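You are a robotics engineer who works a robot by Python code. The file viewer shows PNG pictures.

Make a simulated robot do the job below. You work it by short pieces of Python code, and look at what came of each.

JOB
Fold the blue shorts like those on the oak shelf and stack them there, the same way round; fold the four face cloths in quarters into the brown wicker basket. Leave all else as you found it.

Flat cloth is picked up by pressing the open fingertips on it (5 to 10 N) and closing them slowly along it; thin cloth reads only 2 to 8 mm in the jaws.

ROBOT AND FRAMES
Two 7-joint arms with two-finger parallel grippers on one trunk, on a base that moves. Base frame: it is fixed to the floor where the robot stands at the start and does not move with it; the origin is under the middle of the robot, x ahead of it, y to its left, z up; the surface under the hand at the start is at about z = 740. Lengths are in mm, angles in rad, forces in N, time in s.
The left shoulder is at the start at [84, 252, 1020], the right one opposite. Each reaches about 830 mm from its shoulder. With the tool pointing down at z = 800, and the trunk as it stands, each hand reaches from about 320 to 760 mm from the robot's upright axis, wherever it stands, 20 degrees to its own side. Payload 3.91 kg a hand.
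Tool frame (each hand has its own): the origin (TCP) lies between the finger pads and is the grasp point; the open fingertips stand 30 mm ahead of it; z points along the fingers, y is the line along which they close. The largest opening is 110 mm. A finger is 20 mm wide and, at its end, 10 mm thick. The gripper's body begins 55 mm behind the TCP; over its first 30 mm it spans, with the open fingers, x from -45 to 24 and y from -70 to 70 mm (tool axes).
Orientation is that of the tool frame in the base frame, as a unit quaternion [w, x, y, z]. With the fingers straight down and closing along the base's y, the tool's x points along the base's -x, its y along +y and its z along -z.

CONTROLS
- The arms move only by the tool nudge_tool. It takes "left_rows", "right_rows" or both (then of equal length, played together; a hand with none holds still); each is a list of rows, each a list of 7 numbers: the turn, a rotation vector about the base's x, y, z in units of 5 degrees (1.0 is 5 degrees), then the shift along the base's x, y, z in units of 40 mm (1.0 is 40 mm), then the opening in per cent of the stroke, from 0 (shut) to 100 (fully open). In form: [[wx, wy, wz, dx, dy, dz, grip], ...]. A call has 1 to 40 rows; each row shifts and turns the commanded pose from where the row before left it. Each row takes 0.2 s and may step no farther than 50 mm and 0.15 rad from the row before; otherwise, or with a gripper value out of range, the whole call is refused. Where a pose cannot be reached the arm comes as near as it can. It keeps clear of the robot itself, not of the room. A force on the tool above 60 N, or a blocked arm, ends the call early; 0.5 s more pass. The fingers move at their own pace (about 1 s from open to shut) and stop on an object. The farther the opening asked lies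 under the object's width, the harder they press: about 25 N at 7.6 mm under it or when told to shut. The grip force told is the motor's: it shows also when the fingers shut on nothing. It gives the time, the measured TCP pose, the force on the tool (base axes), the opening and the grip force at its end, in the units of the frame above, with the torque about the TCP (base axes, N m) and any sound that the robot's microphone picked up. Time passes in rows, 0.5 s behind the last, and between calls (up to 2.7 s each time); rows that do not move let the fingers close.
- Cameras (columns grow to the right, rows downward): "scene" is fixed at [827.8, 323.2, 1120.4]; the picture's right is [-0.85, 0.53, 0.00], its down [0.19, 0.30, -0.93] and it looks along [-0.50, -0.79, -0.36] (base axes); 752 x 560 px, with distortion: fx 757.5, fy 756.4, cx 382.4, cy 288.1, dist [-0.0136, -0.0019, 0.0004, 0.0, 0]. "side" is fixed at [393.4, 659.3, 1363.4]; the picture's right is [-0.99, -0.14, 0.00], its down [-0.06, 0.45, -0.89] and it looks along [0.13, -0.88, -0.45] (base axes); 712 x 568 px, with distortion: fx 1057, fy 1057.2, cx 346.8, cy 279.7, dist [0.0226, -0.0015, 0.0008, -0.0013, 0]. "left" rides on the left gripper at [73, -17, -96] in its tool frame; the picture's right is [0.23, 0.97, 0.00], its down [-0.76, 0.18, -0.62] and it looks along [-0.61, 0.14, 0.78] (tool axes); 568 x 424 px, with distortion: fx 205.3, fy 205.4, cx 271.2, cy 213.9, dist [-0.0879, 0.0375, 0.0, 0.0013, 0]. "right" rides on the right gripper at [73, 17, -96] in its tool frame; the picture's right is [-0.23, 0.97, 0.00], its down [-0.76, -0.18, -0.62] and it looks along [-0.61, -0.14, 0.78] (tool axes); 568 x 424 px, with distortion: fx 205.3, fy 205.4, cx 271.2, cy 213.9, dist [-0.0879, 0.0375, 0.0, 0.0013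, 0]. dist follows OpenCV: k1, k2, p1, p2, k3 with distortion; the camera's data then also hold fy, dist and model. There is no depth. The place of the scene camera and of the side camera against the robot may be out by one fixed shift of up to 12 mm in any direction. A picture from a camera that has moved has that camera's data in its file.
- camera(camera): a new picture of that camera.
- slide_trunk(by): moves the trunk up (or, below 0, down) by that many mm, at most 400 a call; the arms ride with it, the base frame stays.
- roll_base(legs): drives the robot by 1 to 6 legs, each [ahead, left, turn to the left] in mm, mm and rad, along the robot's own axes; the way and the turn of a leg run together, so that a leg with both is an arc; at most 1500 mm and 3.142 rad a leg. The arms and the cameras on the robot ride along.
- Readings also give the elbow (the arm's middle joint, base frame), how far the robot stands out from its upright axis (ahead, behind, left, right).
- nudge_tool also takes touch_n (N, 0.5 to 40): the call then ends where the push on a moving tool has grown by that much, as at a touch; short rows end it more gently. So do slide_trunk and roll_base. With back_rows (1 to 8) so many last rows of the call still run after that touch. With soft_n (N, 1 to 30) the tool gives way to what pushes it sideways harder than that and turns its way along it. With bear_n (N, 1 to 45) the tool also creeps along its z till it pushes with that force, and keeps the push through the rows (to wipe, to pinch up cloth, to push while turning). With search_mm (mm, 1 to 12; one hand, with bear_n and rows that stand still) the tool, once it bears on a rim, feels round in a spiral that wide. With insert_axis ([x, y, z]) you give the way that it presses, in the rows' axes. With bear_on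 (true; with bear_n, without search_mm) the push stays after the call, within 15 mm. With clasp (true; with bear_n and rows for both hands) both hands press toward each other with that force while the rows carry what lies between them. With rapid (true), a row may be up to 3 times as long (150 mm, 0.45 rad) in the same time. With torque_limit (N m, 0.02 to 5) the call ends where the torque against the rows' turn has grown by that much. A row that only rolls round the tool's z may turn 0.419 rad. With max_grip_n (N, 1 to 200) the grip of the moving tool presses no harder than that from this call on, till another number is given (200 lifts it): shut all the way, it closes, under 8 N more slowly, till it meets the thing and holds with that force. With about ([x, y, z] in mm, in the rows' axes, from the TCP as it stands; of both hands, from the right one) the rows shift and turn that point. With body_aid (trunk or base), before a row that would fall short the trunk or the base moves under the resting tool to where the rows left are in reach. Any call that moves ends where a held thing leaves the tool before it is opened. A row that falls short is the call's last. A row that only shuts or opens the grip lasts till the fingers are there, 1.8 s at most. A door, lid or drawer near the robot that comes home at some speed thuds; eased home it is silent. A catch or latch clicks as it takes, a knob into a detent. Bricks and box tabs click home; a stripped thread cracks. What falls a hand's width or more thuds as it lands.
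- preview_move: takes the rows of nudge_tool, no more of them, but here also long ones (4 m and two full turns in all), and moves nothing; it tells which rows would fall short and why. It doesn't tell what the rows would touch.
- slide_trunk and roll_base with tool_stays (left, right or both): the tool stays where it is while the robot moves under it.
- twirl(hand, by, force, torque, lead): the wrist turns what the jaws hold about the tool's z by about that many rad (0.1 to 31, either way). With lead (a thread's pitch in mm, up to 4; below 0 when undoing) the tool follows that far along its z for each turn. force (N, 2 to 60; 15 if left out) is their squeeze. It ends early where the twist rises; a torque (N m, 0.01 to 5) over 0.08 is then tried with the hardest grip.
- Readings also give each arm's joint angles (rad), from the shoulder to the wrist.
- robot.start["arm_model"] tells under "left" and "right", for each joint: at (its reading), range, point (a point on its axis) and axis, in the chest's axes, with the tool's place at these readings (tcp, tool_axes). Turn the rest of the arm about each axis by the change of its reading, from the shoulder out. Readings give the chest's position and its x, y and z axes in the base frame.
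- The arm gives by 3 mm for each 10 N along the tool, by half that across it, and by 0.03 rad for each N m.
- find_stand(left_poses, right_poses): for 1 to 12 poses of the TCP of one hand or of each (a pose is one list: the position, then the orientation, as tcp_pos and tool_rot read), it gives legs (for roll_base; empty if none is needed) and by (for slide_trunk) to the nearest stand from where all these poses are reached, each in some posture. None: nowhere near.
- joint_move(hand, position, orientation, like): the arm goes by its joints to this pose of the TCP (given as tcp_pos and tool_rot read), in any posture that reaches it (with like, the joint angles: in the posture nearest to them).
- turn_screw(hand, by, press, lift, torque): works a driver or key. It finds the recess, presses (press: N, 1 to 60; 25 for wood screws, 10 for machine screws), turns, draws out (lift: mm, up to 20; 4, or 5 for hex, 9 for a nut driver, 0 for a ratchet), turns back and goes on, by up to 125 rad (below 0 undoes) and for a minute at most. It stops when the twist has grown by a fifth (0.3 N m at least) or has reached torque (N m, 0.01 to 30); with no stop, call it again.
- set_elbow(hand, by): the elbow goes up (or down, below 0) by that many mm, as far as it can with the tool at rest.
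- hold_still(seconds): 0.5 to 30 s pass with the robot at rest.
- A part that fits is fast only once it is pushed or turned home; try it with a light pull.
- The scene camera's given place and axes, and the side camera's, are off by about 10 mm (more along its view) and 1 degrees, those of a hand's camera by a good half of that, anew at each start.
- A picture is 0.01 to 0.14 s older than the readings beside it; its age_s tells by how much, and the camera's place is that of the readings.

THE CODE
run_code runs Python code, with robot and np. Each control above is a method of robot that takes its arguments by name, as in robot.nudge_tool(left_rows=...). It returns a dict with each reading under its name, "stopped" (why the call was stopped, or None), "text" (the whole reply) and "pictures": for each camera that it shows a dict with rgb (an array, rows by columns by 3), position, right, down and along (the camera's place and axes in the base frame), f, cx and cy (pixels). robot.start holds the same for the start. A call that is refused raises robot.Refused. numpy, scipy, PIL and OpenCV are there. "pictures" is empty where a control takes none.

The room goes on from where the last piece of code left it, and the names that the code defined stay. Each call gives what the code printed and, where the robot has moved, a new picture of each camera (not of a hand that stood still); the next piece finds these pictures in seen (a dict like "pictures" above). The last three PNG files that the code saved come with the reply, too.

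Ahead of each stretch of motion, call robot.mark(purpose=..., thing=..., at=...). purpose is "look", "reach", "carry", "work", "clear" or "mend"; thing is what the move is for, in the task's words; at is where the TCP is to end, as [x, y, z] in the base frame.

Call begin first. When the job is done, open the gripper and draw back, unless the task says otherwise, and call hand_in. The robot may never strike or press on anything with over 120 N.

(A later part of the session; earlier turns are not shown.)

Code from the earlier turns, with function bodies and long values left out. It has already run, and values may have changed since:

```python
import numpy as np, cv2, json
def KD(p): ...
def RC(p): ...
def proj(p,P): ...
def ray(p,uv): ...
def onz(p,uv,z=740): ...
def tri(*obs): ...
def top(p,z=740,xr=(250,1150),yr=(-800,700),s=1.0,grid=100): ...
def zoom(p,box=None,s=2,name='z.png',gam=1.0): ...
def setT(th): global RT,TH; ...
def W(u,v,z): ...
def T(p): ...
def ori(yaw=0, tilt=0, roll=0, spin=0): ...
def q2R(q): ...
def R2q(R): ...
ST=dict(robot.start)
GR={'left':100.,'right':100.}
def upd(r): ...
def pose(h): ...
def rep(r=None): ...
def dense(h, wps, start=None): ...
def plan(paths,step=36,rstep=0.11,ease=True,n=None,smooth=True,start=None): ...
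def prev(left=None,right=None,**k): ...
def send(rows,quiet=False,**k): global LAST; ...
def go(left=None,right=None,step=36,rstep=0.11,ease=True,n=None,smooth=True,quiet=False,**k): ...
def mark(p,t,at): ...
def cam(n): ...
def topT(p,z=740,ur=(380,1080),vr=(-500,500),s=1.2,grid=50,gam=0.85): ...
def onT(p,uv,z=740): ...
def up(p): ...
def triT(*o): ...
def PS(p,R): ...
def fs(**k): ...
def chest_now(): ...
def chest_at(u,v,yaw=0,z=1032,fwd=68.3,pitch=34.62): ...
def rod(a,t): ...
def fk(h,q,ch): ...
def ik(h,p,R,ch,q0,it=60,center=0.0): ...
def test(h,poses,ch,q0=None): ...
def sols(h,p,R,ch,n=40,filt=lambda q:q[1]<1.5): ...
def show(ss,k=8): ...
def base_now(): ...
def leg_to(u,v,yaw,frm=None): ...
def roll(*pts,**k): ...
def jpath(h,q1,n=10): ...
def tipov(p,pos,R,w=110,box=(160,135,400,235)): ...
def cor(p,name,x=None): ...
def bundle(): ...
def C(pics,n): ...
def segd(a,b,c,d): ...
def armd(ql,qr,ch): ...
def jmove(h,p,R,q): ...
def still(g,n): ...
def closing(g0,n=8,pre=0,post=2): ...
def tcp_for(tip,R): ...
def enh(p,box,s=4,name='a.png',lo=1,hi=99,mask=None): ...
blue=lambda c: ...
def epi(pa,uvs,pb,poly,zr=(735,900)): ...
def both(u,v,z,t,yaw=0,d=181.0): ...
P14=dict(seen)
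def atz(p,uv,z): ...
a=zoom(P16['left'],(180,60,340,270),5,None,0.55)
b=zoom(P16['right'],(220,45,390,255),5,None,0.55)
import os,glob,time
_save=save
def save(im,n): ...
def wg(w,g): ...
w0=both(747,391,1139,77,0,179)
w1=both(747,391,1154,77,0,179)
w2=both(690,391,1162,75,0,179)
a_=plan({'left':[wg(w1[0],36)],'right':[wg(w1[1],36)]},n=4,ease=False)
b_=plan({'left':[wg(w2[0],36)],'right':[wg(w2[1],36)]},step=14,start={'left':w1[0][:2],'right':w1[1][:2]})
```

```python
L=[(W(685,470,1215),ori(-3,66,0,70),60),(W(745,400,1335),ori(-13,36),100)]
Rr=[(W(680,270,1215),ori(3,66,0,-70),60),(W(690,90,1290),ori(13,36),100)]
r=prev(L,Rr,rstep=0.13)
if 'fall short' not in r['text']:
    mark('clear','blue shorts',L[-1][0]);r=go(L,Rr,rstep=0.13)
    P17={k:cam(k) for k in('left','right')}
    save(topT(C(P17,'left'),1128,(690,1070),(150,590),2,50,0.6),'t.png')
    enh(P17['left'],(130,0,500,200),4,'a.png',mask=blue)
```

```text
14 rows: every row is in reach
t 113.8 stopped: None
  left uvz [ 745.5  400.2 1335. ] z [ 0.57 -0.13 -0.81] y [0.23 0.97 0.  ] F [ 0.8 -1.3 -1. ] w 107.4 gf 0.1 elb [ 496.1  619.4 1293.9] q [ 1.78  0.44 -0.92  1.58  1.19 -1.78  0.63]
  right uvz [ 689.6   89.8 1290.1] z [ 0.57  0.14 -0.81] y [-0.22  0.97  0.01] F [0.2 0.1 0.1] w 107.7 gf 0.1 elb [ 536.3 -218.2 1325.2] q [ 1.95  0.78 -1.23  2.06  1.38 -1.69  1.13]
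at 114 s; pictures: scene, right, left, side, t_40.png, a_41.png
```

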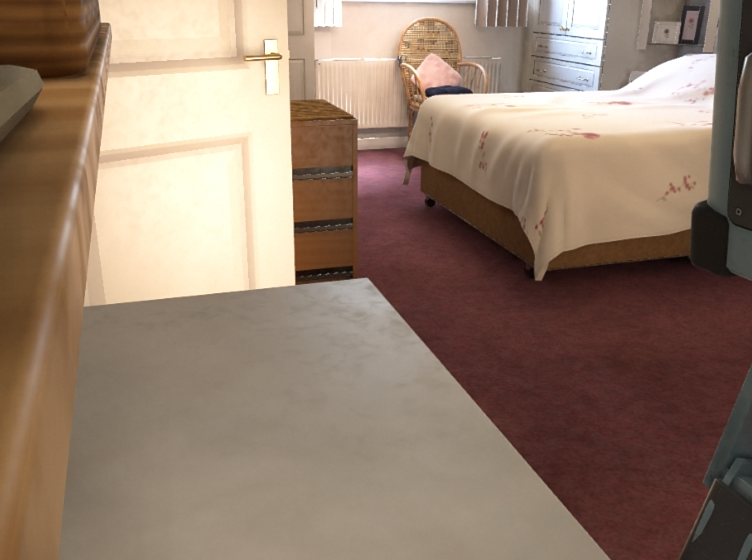

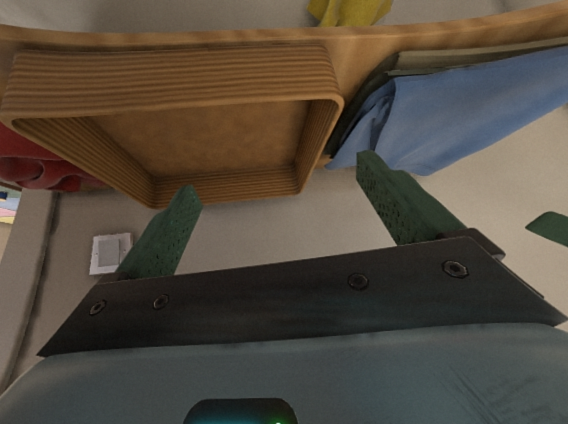

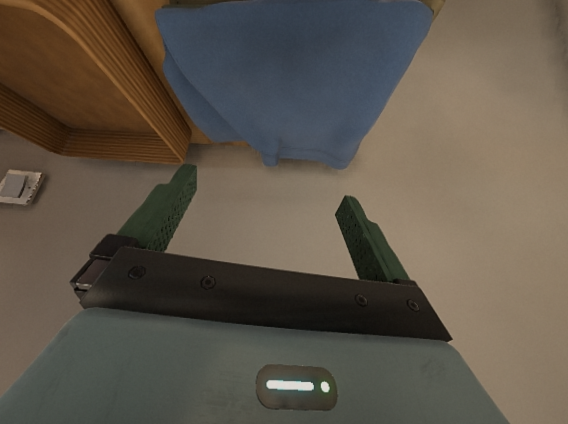

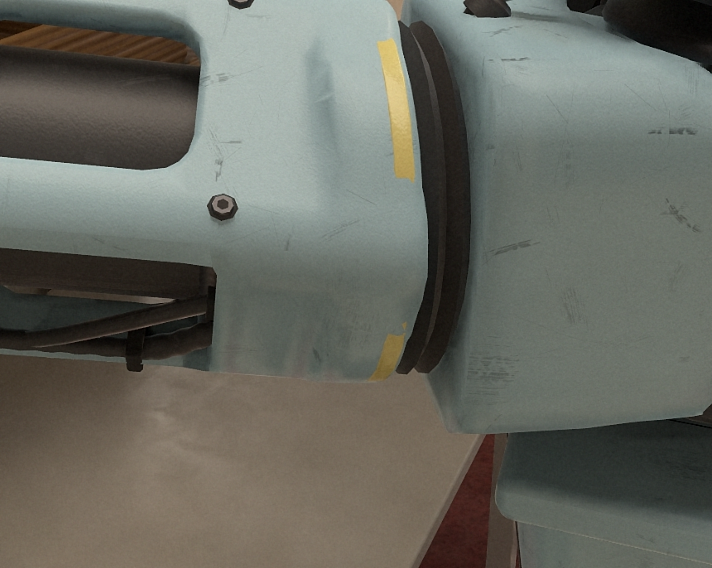

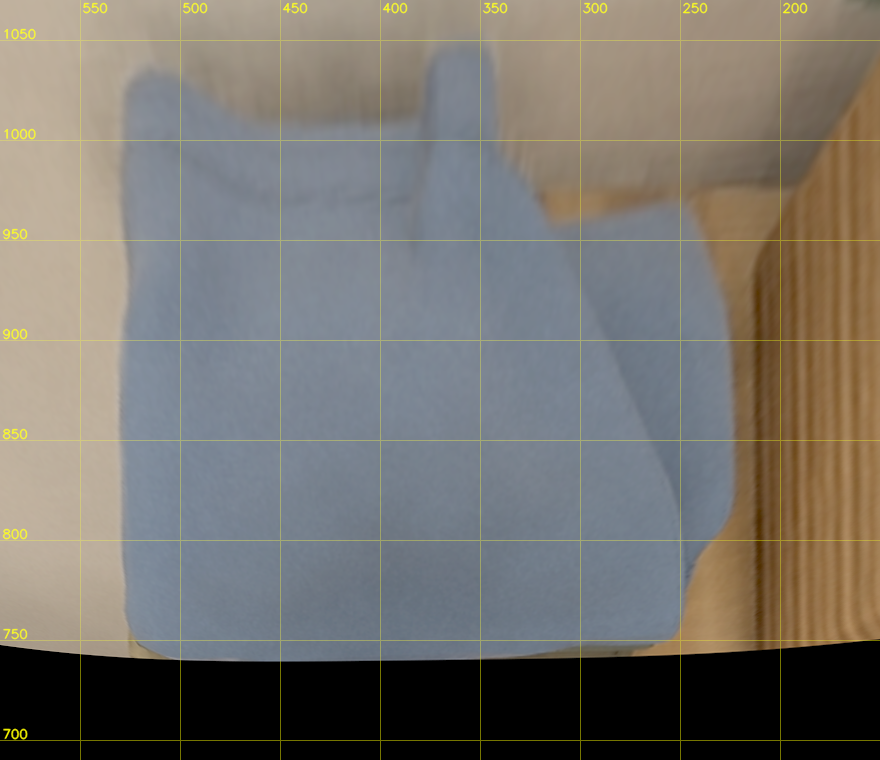

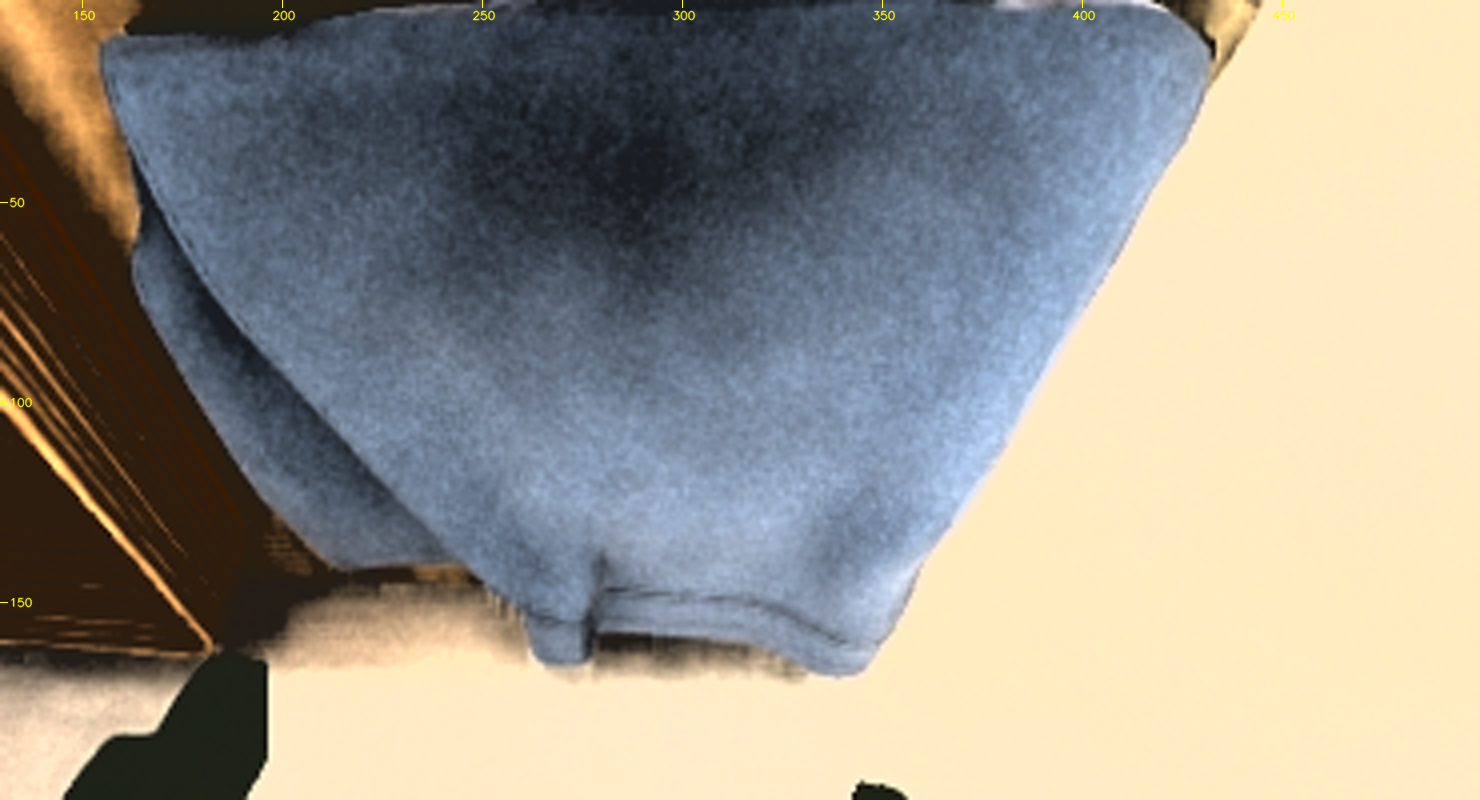

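```python
zoom(P17['right'],(300,30,568,200),5,'a.png',0.6)
pr=C(P17,'right');pl=C(P17,'left')
print('rim',onT(pr,[(5,118),(340,97),(299,191),(152,207)],1162))
print('floor',onT(pr,[(310,100),(295,163),(155,176)],1092))
print('rim BL',triT((pr,(299,191)),(pl,(182,162))),'BR',triT((pr,(152,207)),(pl,(52,152))))
print('waist arch',triT((pr,(366,158)),(pl,(272,165))),'fold bulge',triT((pr,(425,175)),(pl,(340,168))))
save(topT(C(P14,'right'),1100,(700,1080),(-450,-100),2.5,50,0.6),'t.png')
```

```text
rim [[ 738.5 -136.4 1162. ]
 [ 738.7  177.4 1162. ]
 [ 976.3  174.1 1162. ]
 [ 983.2 -133.9 1162. ]]
floor [[ 808.   174.1 1092. ]
 [ 981.3  177.2 1092. ]
 [ 980.  -130.1 1092. ]]
rim BL (array([ 993.7,  177. , 1159.9]), [4.8, 4.8]) BR (array([ 986.9, -135.8, 1164.3]), [3.6, 3.6])
waist arch (array([1025.1,  364.2, 1103.1]), [30.8, 30.8]) fold bulge (array([1019.3,  513.6, 1132.9]), [1.3, 1.3])
at 114 s; pictures: a_42.png, t_43.png
```

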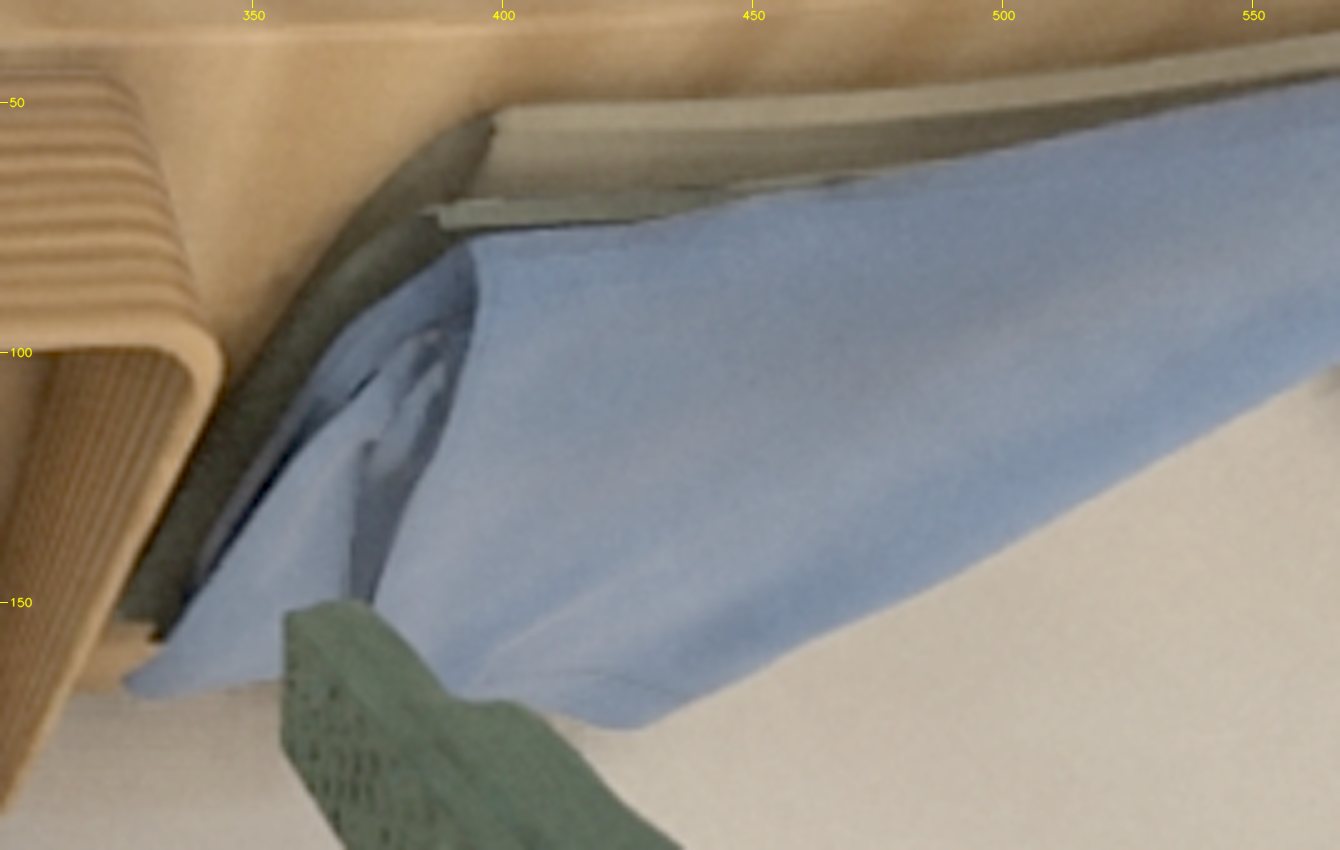

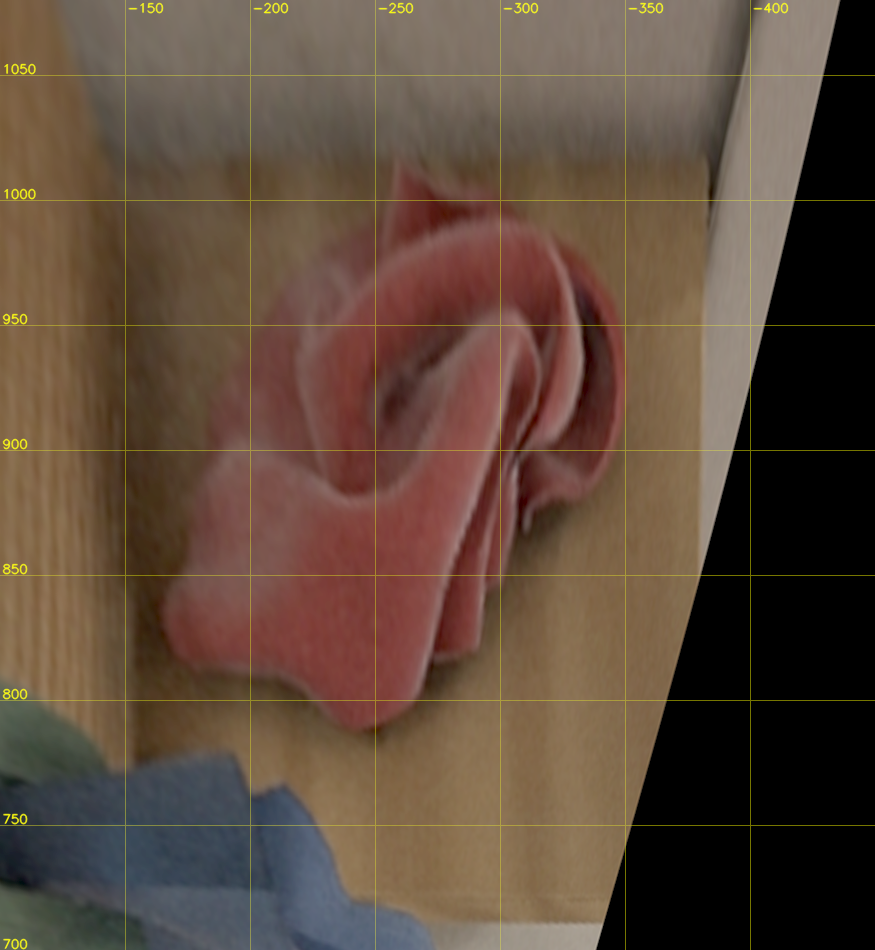

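```python
mark('reach','red face cloth',W(655,-250,1290))
r=roll((208,-70,0))
Rr=[(W(790,-255,1275),ori(10,26),100)]
r=prev(None,Rr)
if 'fall short' not in r['text']:
    P18a=cam('right');P18l=cam('left')
    mark('reach','red face cloth',Rr[-1][0]);r=go(right=Rr)
    P18=cam('right');zoom(P18,(120,0,440,230),4.5,'a.png',0.6);zoom(P18a,(170,60,400,200),5,'b.png',0.6)
```

```text
t 117.2 stopped: None
  left uvz [ 745.   57. 1335.] z [ 0.55 -0.2  -0.81] y [0.34 0.94 0.  ] F [ 0.3 -1.2 -0.4] w 107.4 gf 0.1 elb [ 524.4  305.2 1293. ] q [ 1.78  0.44 -0.92  1.58  1.18 -1.78  0.63]
  right uvz [ 652.9 -243.9 1289.8] z [ 0.58  0.07 -0.81] y [-0.11  0.99  0.  ] F [-0.2 -0.1 -0.2] w 107.7 gf 0.0 elb [ 463.7 -530.2 1325. ] q [ 1.95  0.78 -1.23  2.06  1.38 -1.69  1.13]
base (np.float64(202.7), np.float64(-65.3), np.float64(-0.0)) [580.0, 280.0, 450.0, 540.0] chest [ 195.1  -66.8 1258.3]
5 rows: every row is in reach
t 118.6 stopped: None
  left uvz [ 744.8   57.3 1335.1] z [ 0.56 -0.2  -0.81] y [0.34 0.94 0.  ] F [ 0.1 -1.6 -0.6] w 107.4 gf 0.1 elb [ 524.4  305.2 1293. ] q [ 1.78  0.44 -0.92  1.58  1.18 -1.78  0.63]
  right uvz [ 789.9 -254.4 1275.1] z [ 0.43  0.08 -0.9 ] y [-0.18  0.98  0.  ] F [-0.3  0.1  0.1] w 107.7 gf 0.1 elb [ 507.4 -467.8 1322.3] q [ 1.92  0.55 -1.29  1.39  1.39 -1.62  0.64]
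at 119 s; pictures: scene, right, left, side, a_44.png, b_45.png
```

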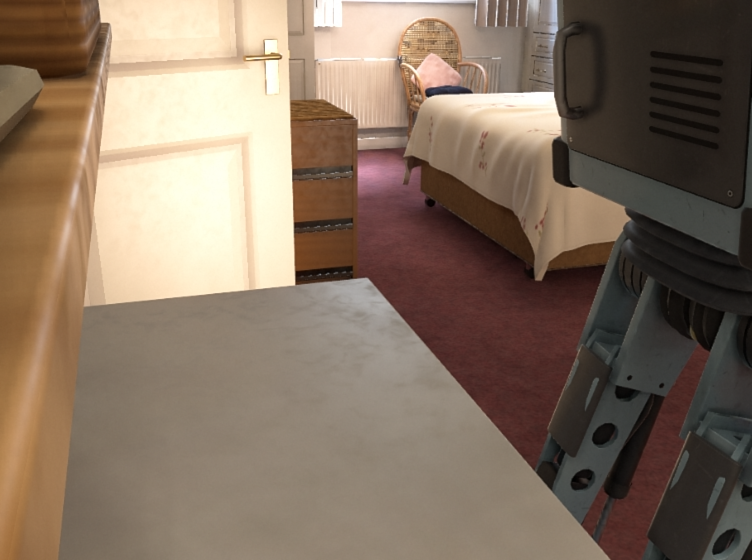

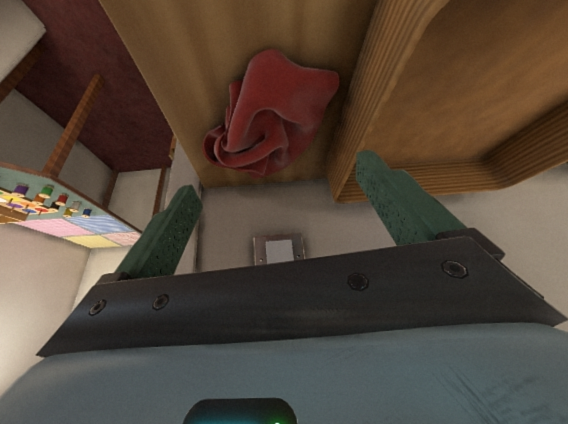

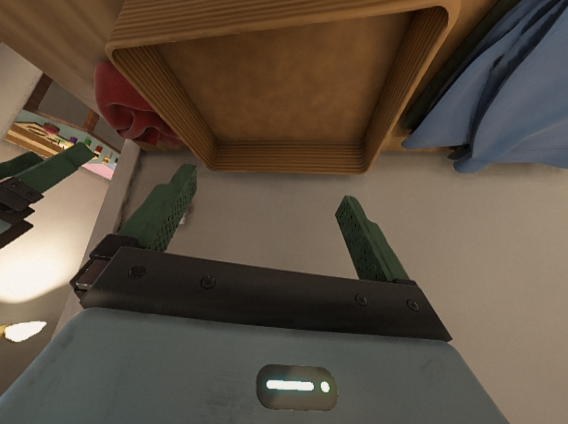

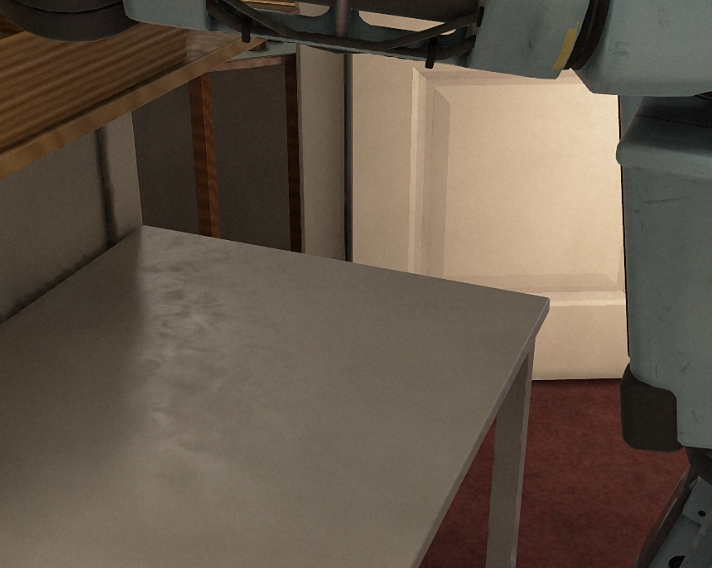

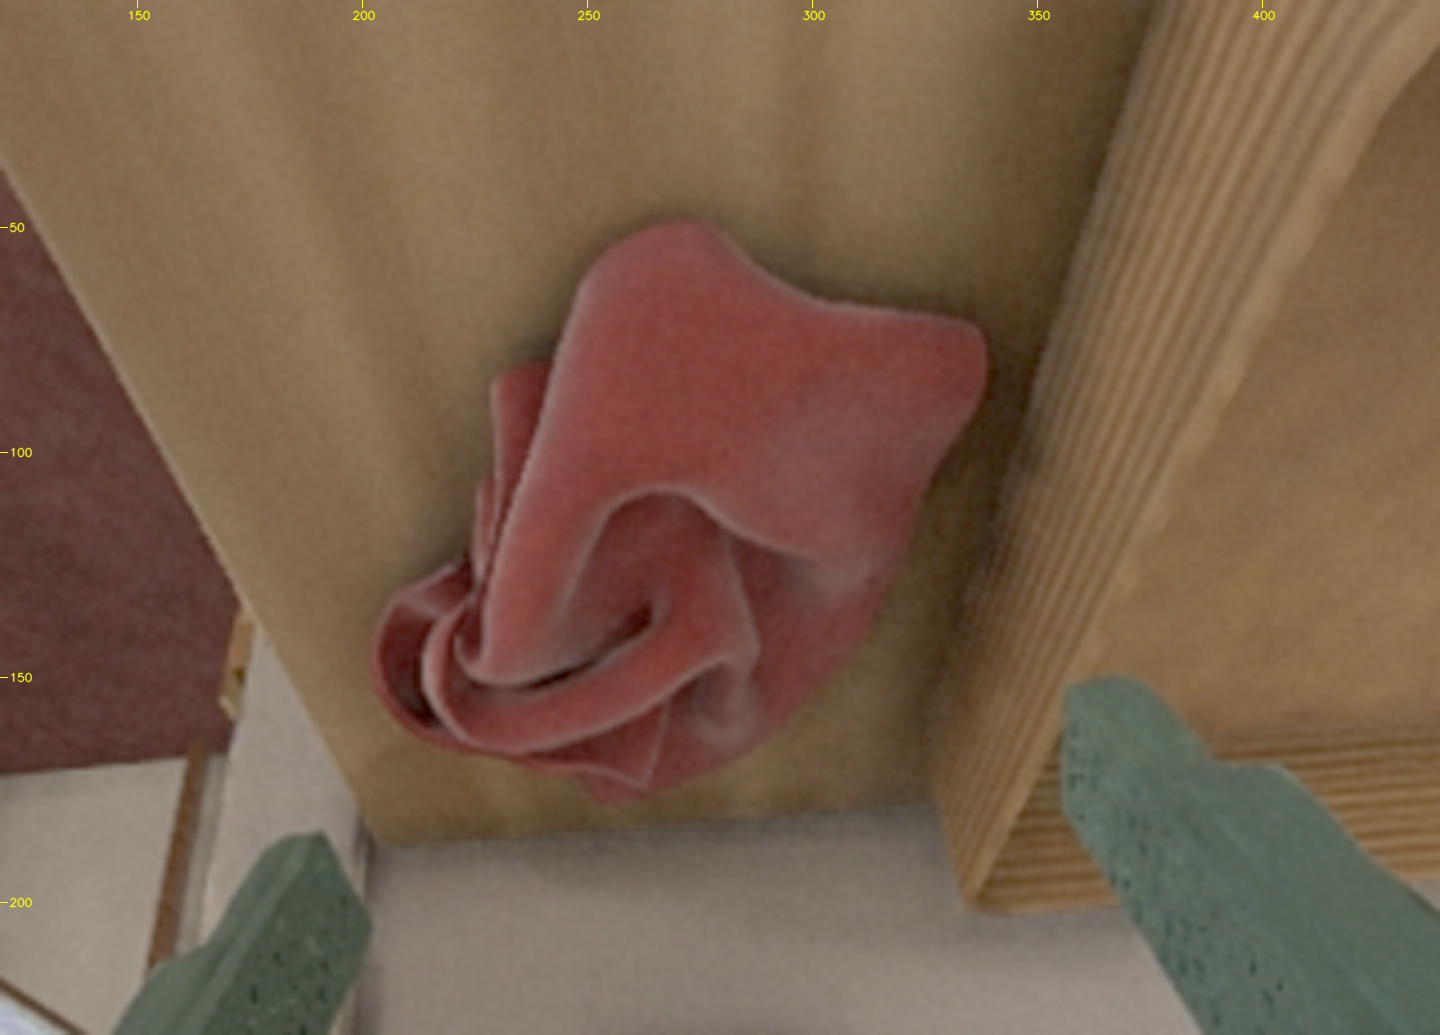

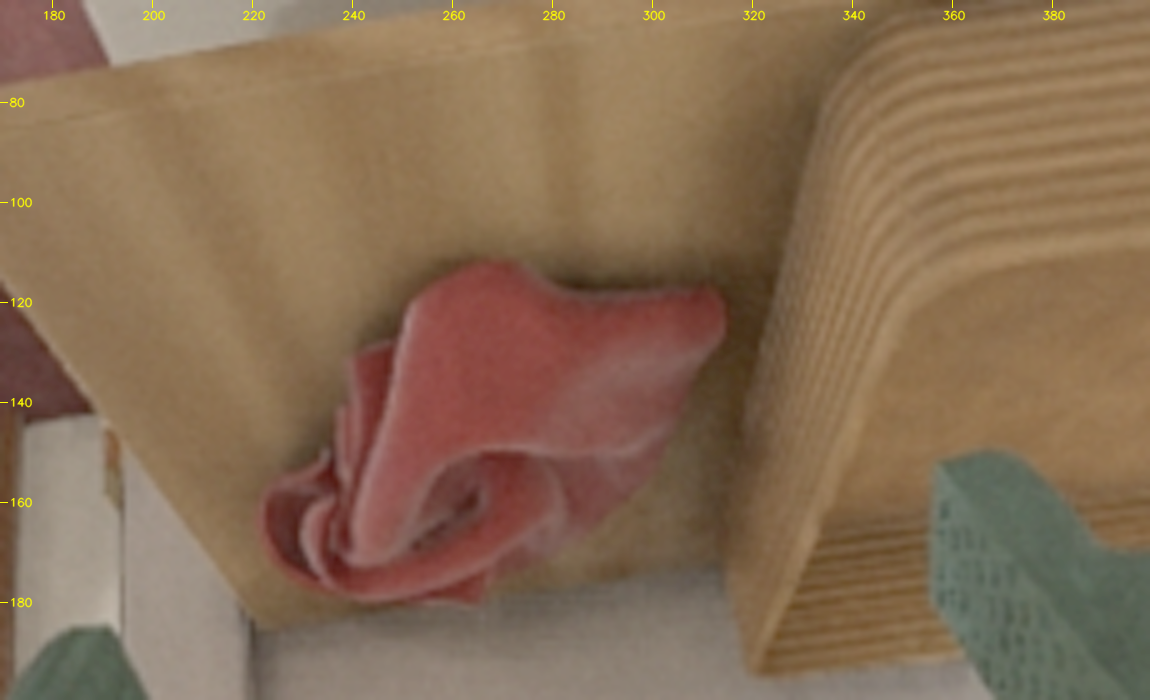

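```python
a=cor(P18,'right');b=cor(P18a,'right');c=C(P14,'right');d=cor(P18l,'left')
print(proj(c,W(1015,-260,1100)))
print('corner',triT((a,(263.5,174)),(b,(265,180))),triT((a,(263.5,174)),(b,(265,180)),(c,tuple(proj(c,W(1016,-260,1100))[0]))))
print('tip',triT((a,(222,124)),(b,(234,151)),(c,tuple(proj(c,W(868,-311,1100))[0]))))
print('ridge',triT((a,(250,163)),(c,tuple(proj(c,W(988,-285,1100))[0]))),triT((a,(228,150)),(b,(243,172)),(c,tuple(proj(c,W(953,-303,1100))[0]))))
print('knob',triT((a,(283,147)),(c,tuple(proj(c,W(940,-222,1100))[0]))))
X=tri((a,(263.5,174)),(b,(265,180)),(c,tuple(proj(c,W(1016,-260,1100))[0])))[0];print(proj(d,X))
zoom(P14['right'],(110,35,240,170),8,'a.png',0.6);zoom(P18l,(85,50,200,160),8,'b.png',0.6);
```

```text
[[142.44344436 115.34288605]]
corner (array([ 954.4, -261.4, 1122.5]), [2.1, 2.1]) (array([ 945.2, -262. , 1131.1]), [2.8, 4.0, 4.9])
tip (array([ 880.8, -311.3, 1088.7]), [1.5, 1.1, 1.5])
ridge (array([ 904.7, -280.3, 1143.5]), [5.1, 5.1]) (array([ 879.9, -299.2, 1139.6]), [1.1, 3.2, 3.2])
knob (array([ 893.2, -229.8, 1128.6]), [0.1, 0.1])
[[153.66786091 143.44662172]]
at 119 s; pictures: a_46.png, b_47.png
```

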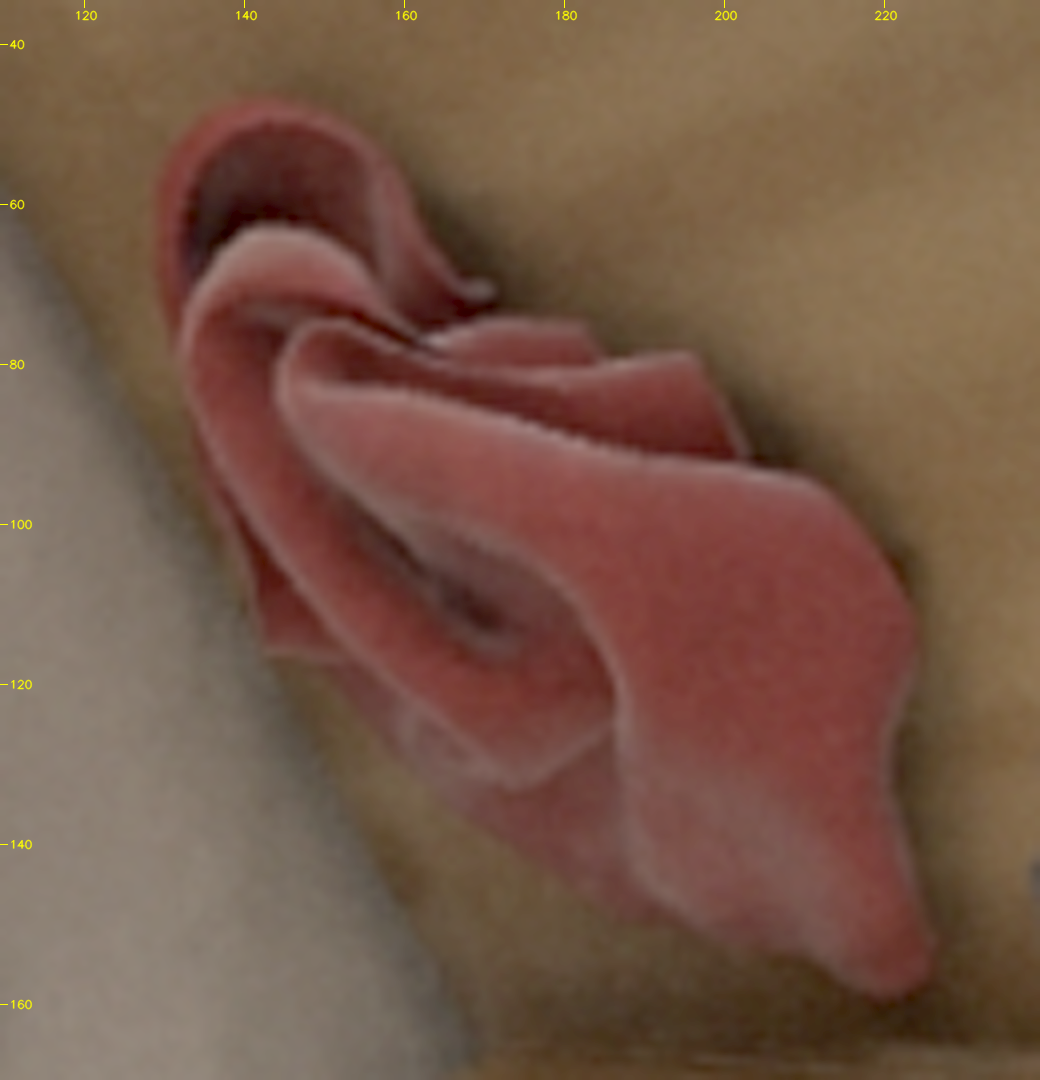

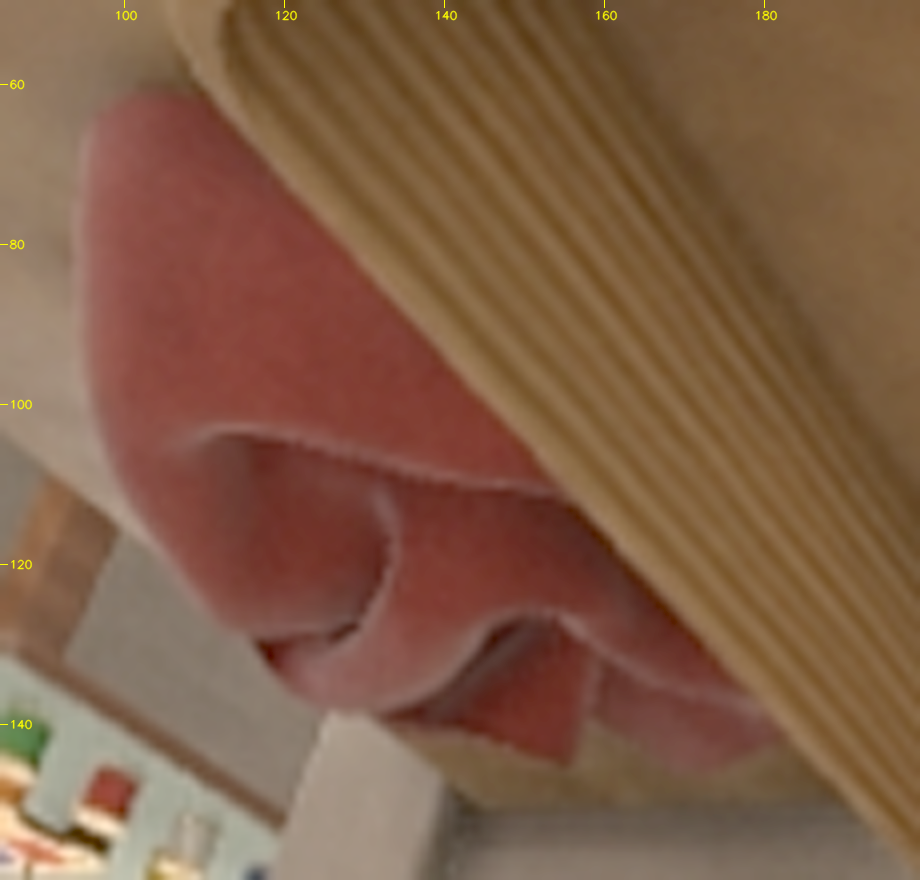

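```python
print(triT((a,(263.5,174)),(d,(155.3,145)),(c,(142.5,116))))
epi(a,[(265,166),(267,158)],d,[(155.3,145),(157,138),(158.5,131)],(1085,1200))
epi(a,[(256,171),(248,170)],d,[(155.3,145),(146,141.5),(135,139.5)],(1085,1200))
epi(c,[(146,116.3),(151,117)],d,[(155.3,145),(157,138),(158.5,131)],(1085,1200))
epi(c,[(141.5,110),(140.5,104),(137,97)],d,[(155.3,145),(146,141.5),(135,139.5),(128,138)],(1085,1200))
print('ridge')
epi(c,[(140,94),(150,110),(160,122),(170,131)],d,[(122,136),(130,138),(140,134),(148,127),(154,126),(160,131)],(1085,1200));
```

```text
(array([ 948.2, -260.7, 1132. ]), [3.5, 1.0, 3.1])
(265, 166) [ 942.5 -255.9 1117. ] 0.1
(267, 158) [ 937.  -251.7 1106. ] 0.0
(256, 171) [ 926.2 -269.4 1138.5] 0.0
(248, 170) [ 923.1 -280.6 1138. ] 0.0
(146, 116.3) [ 948.3 -260.5 1129. ] 0.2
(151, 117) [ 944.5 -257.  1123. ] 0.1
(141.5, 110) [ 959.7 -271.3 1125. ] 0.2
(140.5, 104) [ 957.4 -280.3 1122.5] 0.0
(137, 97) [ 978.4 -291.9 1111. ] 0.1
ridge
(140, 94) [ 903.4 -293.3 1144. ] 0.0
(150, 110) [ 906.7 -269.3 1139.5] 0.1
(160, 122) [ 899.9 -248.9 1137. ] 0.1
(170, 131) [ 894.  -231.3 1131. ] 0.0
at 119 s; pictures: none, as the robot has not moved
```

```python
epi(a,[(230,145),(234,128),(240,108),(246,88),(254,68)],c,[(146,82),(160,86),(175,90),(195,95),(210,98),(218,108)],(1085,1200))
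print(triT((a,(229,84)),(c,(196,79))),triT((a,(226,106)),(c,(183,75))),triT((a,(267,108)),(c,(183,110))))
```

```text
(230, 145) [ 885.7 -299.1 1124.5] 0.1
(234, 128) [ 862.2 -289.5 1121. ] 0.1
(240, 108) [ 842.2 -279.  1112. ] 0.1
(246, 88) [ 824.2 -269.5 1103.5] 0.1
(254, 68) [ 807.3 -258.7 1097. ] 0.0
(array([ 820.7, -289.2, 1099.8]), [1.6, 1.6]) (array([ 849.9, -298.9, 1095.6]), [1.6, 1.6]) (array([ 830. , -253.8, 1134.8]), [5.3, 5.3])
at 119 s; pictures: none, as the robot has not moved
```

```python
Rg=ori(-22,32)
Rr=[(W(825,-272,1190),ori(-15,31),65),(W(848,-283,1137),Rg,55)]
L=[(W(640,70,1270),ori(-15,32,-15,25),100),(W(560,70,1120),ori(0,15,-45,60),100)]
r=prev(L,Rr,rstep=0.13)
if 'fall short' not in r['text']:
    mark('reach','red face cloth',Rr[-1][0]);r=go(L,Rr,rstep=0.13,step=30)
    Q=cam('right');zoom(Q,(120,40,440,260),3,'a.png',0.6)
```

```text
10 rows: every row is in reach
t 121.4 stopped: None
  left uvz [ 559.7   70.3 1119.6] z [ 0.18 -0.71 -0.69] y [ 0.93  0.35 -0.12] F [-0.  -0.2  0.3] w 107.4 gf 0.0 elb [ 378.   452.7 1141. ] q [ 1.    0.99 -0.76  2.32  1.55 -1.14 -0.02]
  right uvz [ 848.1 -282.5 1137. ] z [ 0.49 -0.2  -0.85] y [ 0.38  0.93 -0.  ] F [-0.4 -0.1  0.7] w 60.5 gf 0.1 elb [ 524.4 -445.8 1264.1] q [ 1.73  0.48 -1.46  1.29  1.03 -1.48  1.2 ]
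at 121 s; pictures: scene, right, left, side, a_48.png
```

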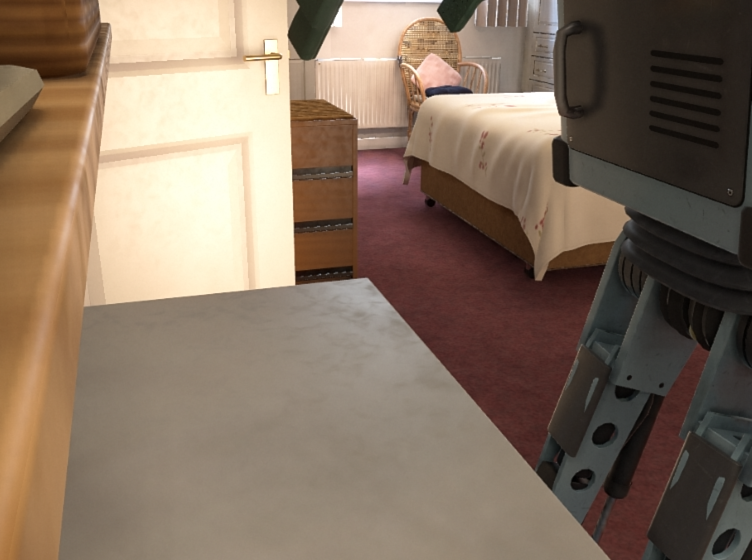

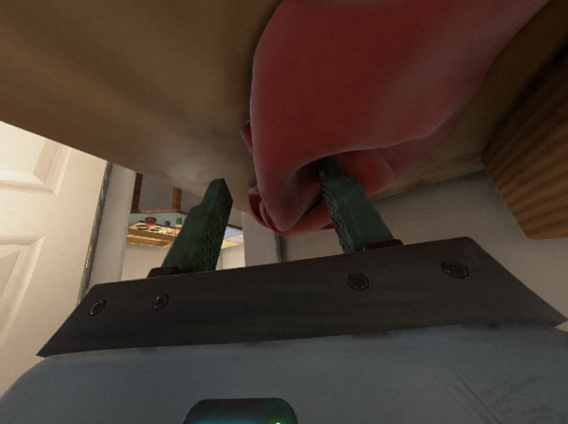

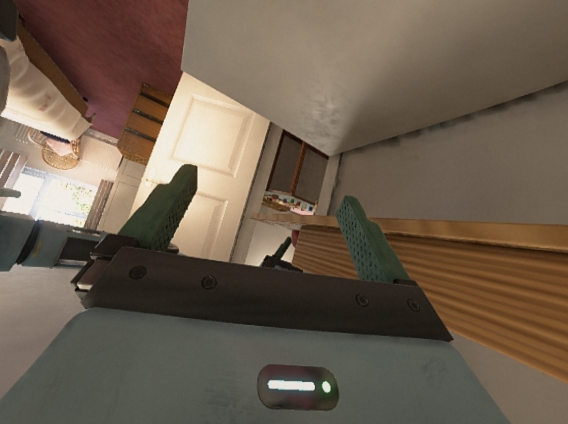

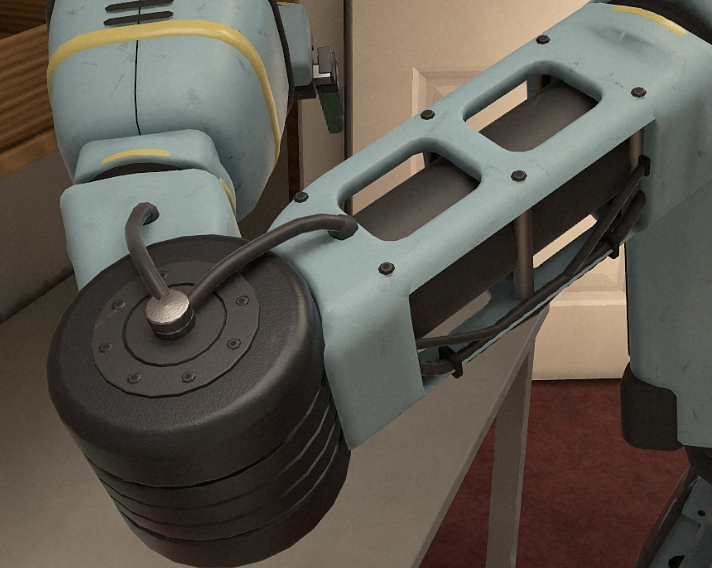

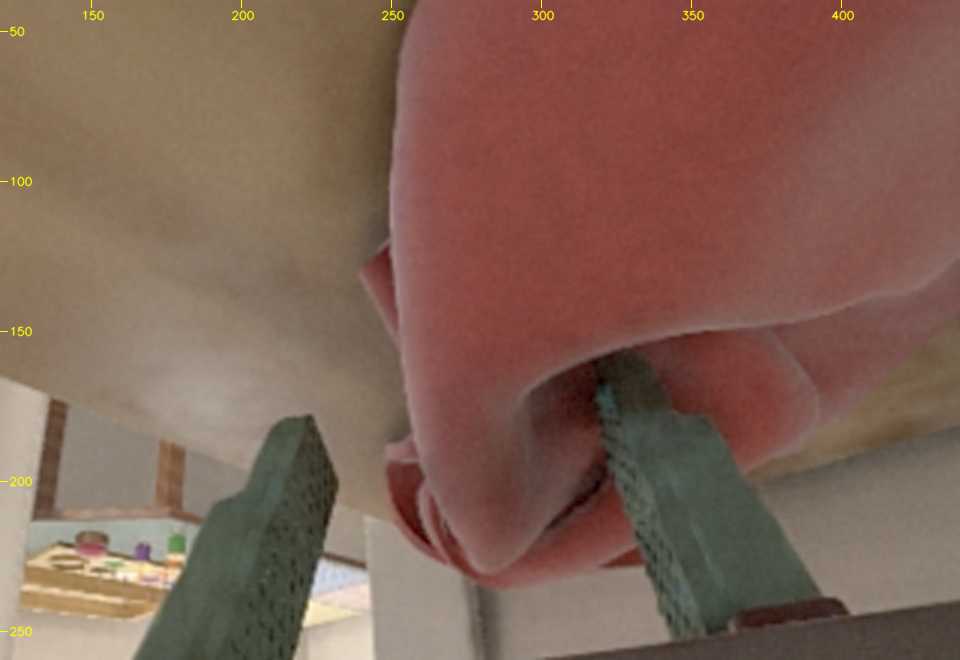

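```python
r=send({'right_rows':closing(55,4,post=1)},quiet=True);print(ST['right_gripper_width'],ST['right_gripper_force'])
Rr=[(W(825,-280,1290),ori(-15,36),0),(W(715,-255,1370),ori(-5,44),0),(W(600,-215,1340),ori(10,42),0),(W(555,-190,1275),ori(20,40),0)]
L=[(W(555,65,1090),ori(0,12,-53,68),100),(W(548,58,1030),ori(0,8,-66,78),100),(W(545,50,975),ori(0,3,-80,86),100),(W(545,45,935),ori(0,0,-88,90),100)]
r=prev(L,Rr,step=30)
if 'fall short' not in r['text'] and ST['right_gripper_width']>1.5:
    mark('carry','red face cloth',Rr[-1][0]);r=go(L,Rr,step=30)
```

```text
8.9 24.7
18 rows: every row is in reach
t 132.5 stopped: None
  left uvz [545.   44.9 934.7] z [ 0.   -1.   -0.03] y [ 1.  0. -0.] F [-0.2  0.7  0.1] w 107.4 gf 0.1 elb [276.4 379.1 989.8] q [ 0.29  0.67 -0.57  1.74  2.22 -1.02 -1.65]
  right uvz [ 555.5 -190.8 1274.4] z [ 0.6   0.22 -0.77] y [-0.34  0.94  0.01] F [ 0.   0.  -0.9] w 8.2 gf 25.0 elb [ 467.3 -527.2 1327.1] q [ 1.95  0.76 -1.14  2.39  1.45 -1.65  1.28]
at 133 s; pictures: scene, right, left, side
```

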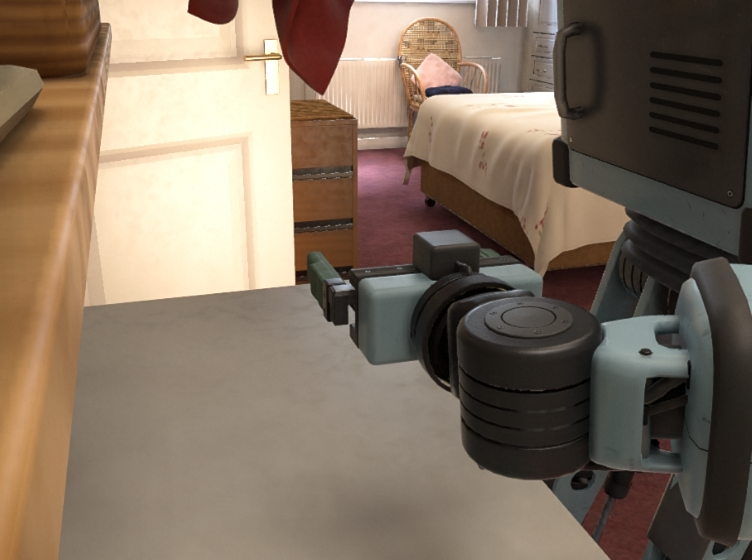

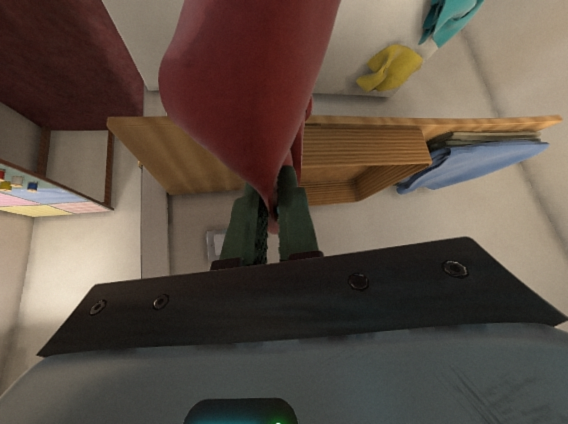

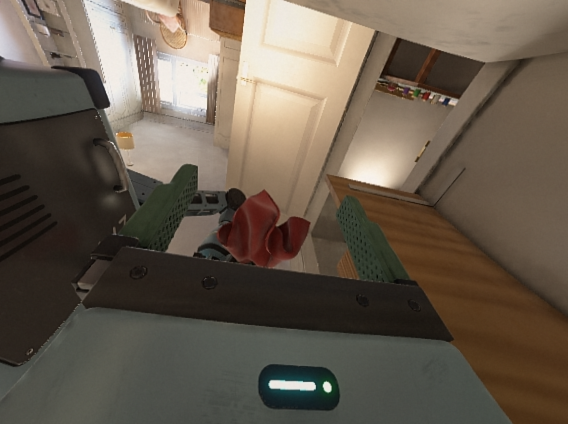

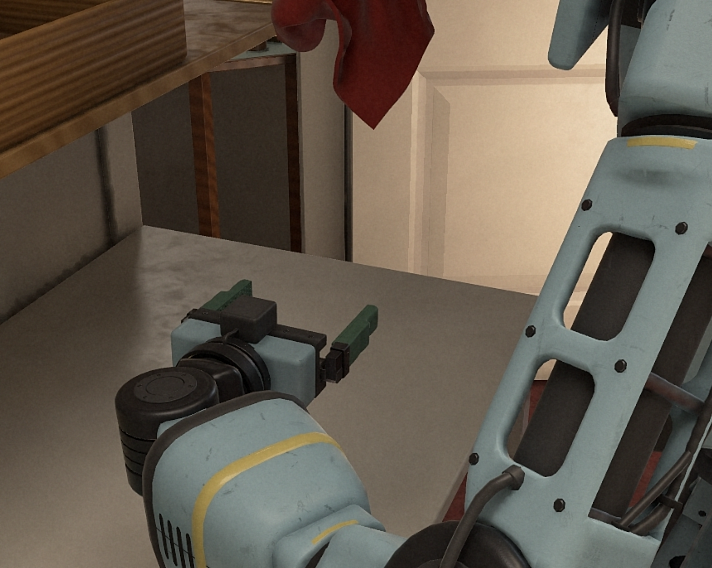

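```python
def snap(*names):
    global S
    S={k:cor(cam(k),k) for k in(names or('left','right','side','scene'))};return S
def T3(**o): 
    X,e=tri(*[(S[k],v) for k,v in o.items()]);print(T(X),e);return T(X)
def multi(items,name='m.png'):
    ims=[zoom(S[k],box,s,None,g) for k,box,s,g in items];H=max(i.shape[0] for i in ims)
    save(np.hstack([np.pad(i,((0,H-i.shape[0]),(0,4),(0,0))) for i in ims]),name)
snap()
multi([('scene',(170,0,370,110),3,0.6),('side',(260,0,450,140),3,0.6),('left',(205,180,320,275),5.5,0.6)])
T3(scene=(321,93),side=(374,128),left=(264,190))
```

```text
[ 554.2 -159.3 1032.4] [1.0, 2.1, 3.0]
at 135 s; pictures: m_49.png
```

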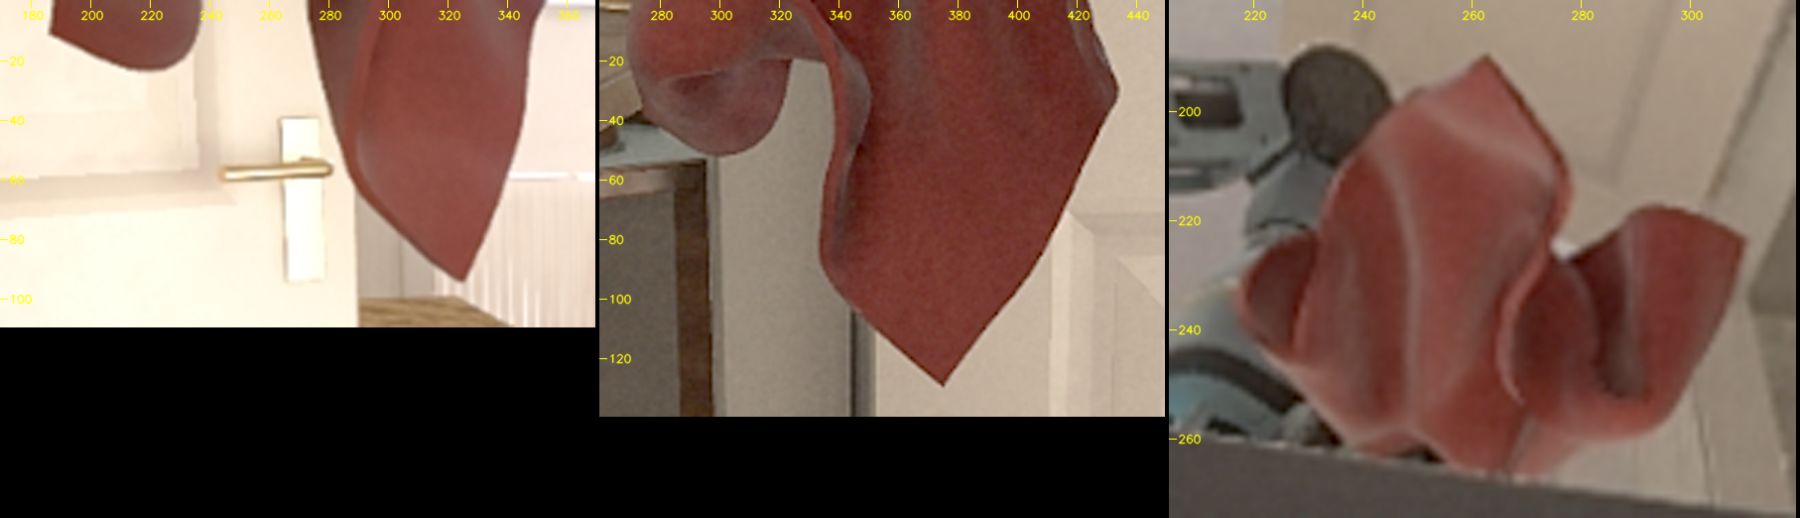

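```python
def epi3(pa,uvs,pb,poly,near,rng_=120):
    poly=np.array(poly,float);dn=np.vstack([np.linspace(poly[i],poly[i+1],60) for i in range(len(poly)-1)]);out=[]
    for uv in uvs:
        d=ray(pa,uv)[0];t0=(W(*near)-pa['position'])@d;X=pa['position']+d*np.arange(t0-rng_,t0+rng_,0.5)[:,None]
        D=np.linalg.norm(proj(pb,X)[:,None]-dn[None],axis=2).min(1);i=D.argmin();out.append(T(X[i]));print(uv,T(X[i]),round(D[i],1))
    return np.array(out)
K=(554,-159,1032)
e1=epi3(S['side'],[(360,116),(345,103),(335,90)],S['left'],[(262.5,190),(270,200),(276,208),(278,215),(275,224)],K)
e2=epi3(S['side'],[(388,111),(403,93),(415,70)],S['left'],[(262.5,190),(257,195),(248,198),(237,209),(232,220)],K)
e3=epi3(S['side'],[(360,116),(345,103),(335,90)],S['scene'],[(325,94),(305,78),(290,63),(287,45)],K)
e4=epi3(S['side'],[(388,111),(403,93),(415,70)],S['scene'],[(325,94),(335,72),(344,42),(347,20)],K)
print(T3(scene=(325,94),side=(375,129),left=(262.5,190)))
```

```text
(360, 116) [ 565.5 -157.3 1043.2] 0.1
(345, 103) [ 579.2 -153.2 1055.4] 0.0
(335, 90) [ 588.4 -151.  1067.5] 0.1
(388, 111) [ 538.1 -159.1 1051. ] 0.1
(403, 93) [ 513.8 -130.9 1079.2] 0.0
(415, 70) [ 516.5 -170.3 1089.4] 0.2
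(360, 116) [ 565.  -156.  1043.6] 0.2
(345, 103) [ 578.6 -151.9 1055.9] 0.2
(335, 90) [ 585.2 -143.5 1070. ] 0.0
(388, 111) [ 539.4 -162.7 1049.7] 0.1
(403, 93) [ 530.2 -177.8 1063.9] 0.1
(415, 70) [ 522.3 -187.7 1084.2] 0.2
[ 551.7 -156.9 1031.9] [1.5, 1.6, 2.8]
[ 551.7 -156.9 1031.9]
at 135 s; pictures: none, as the robot has not moved
```

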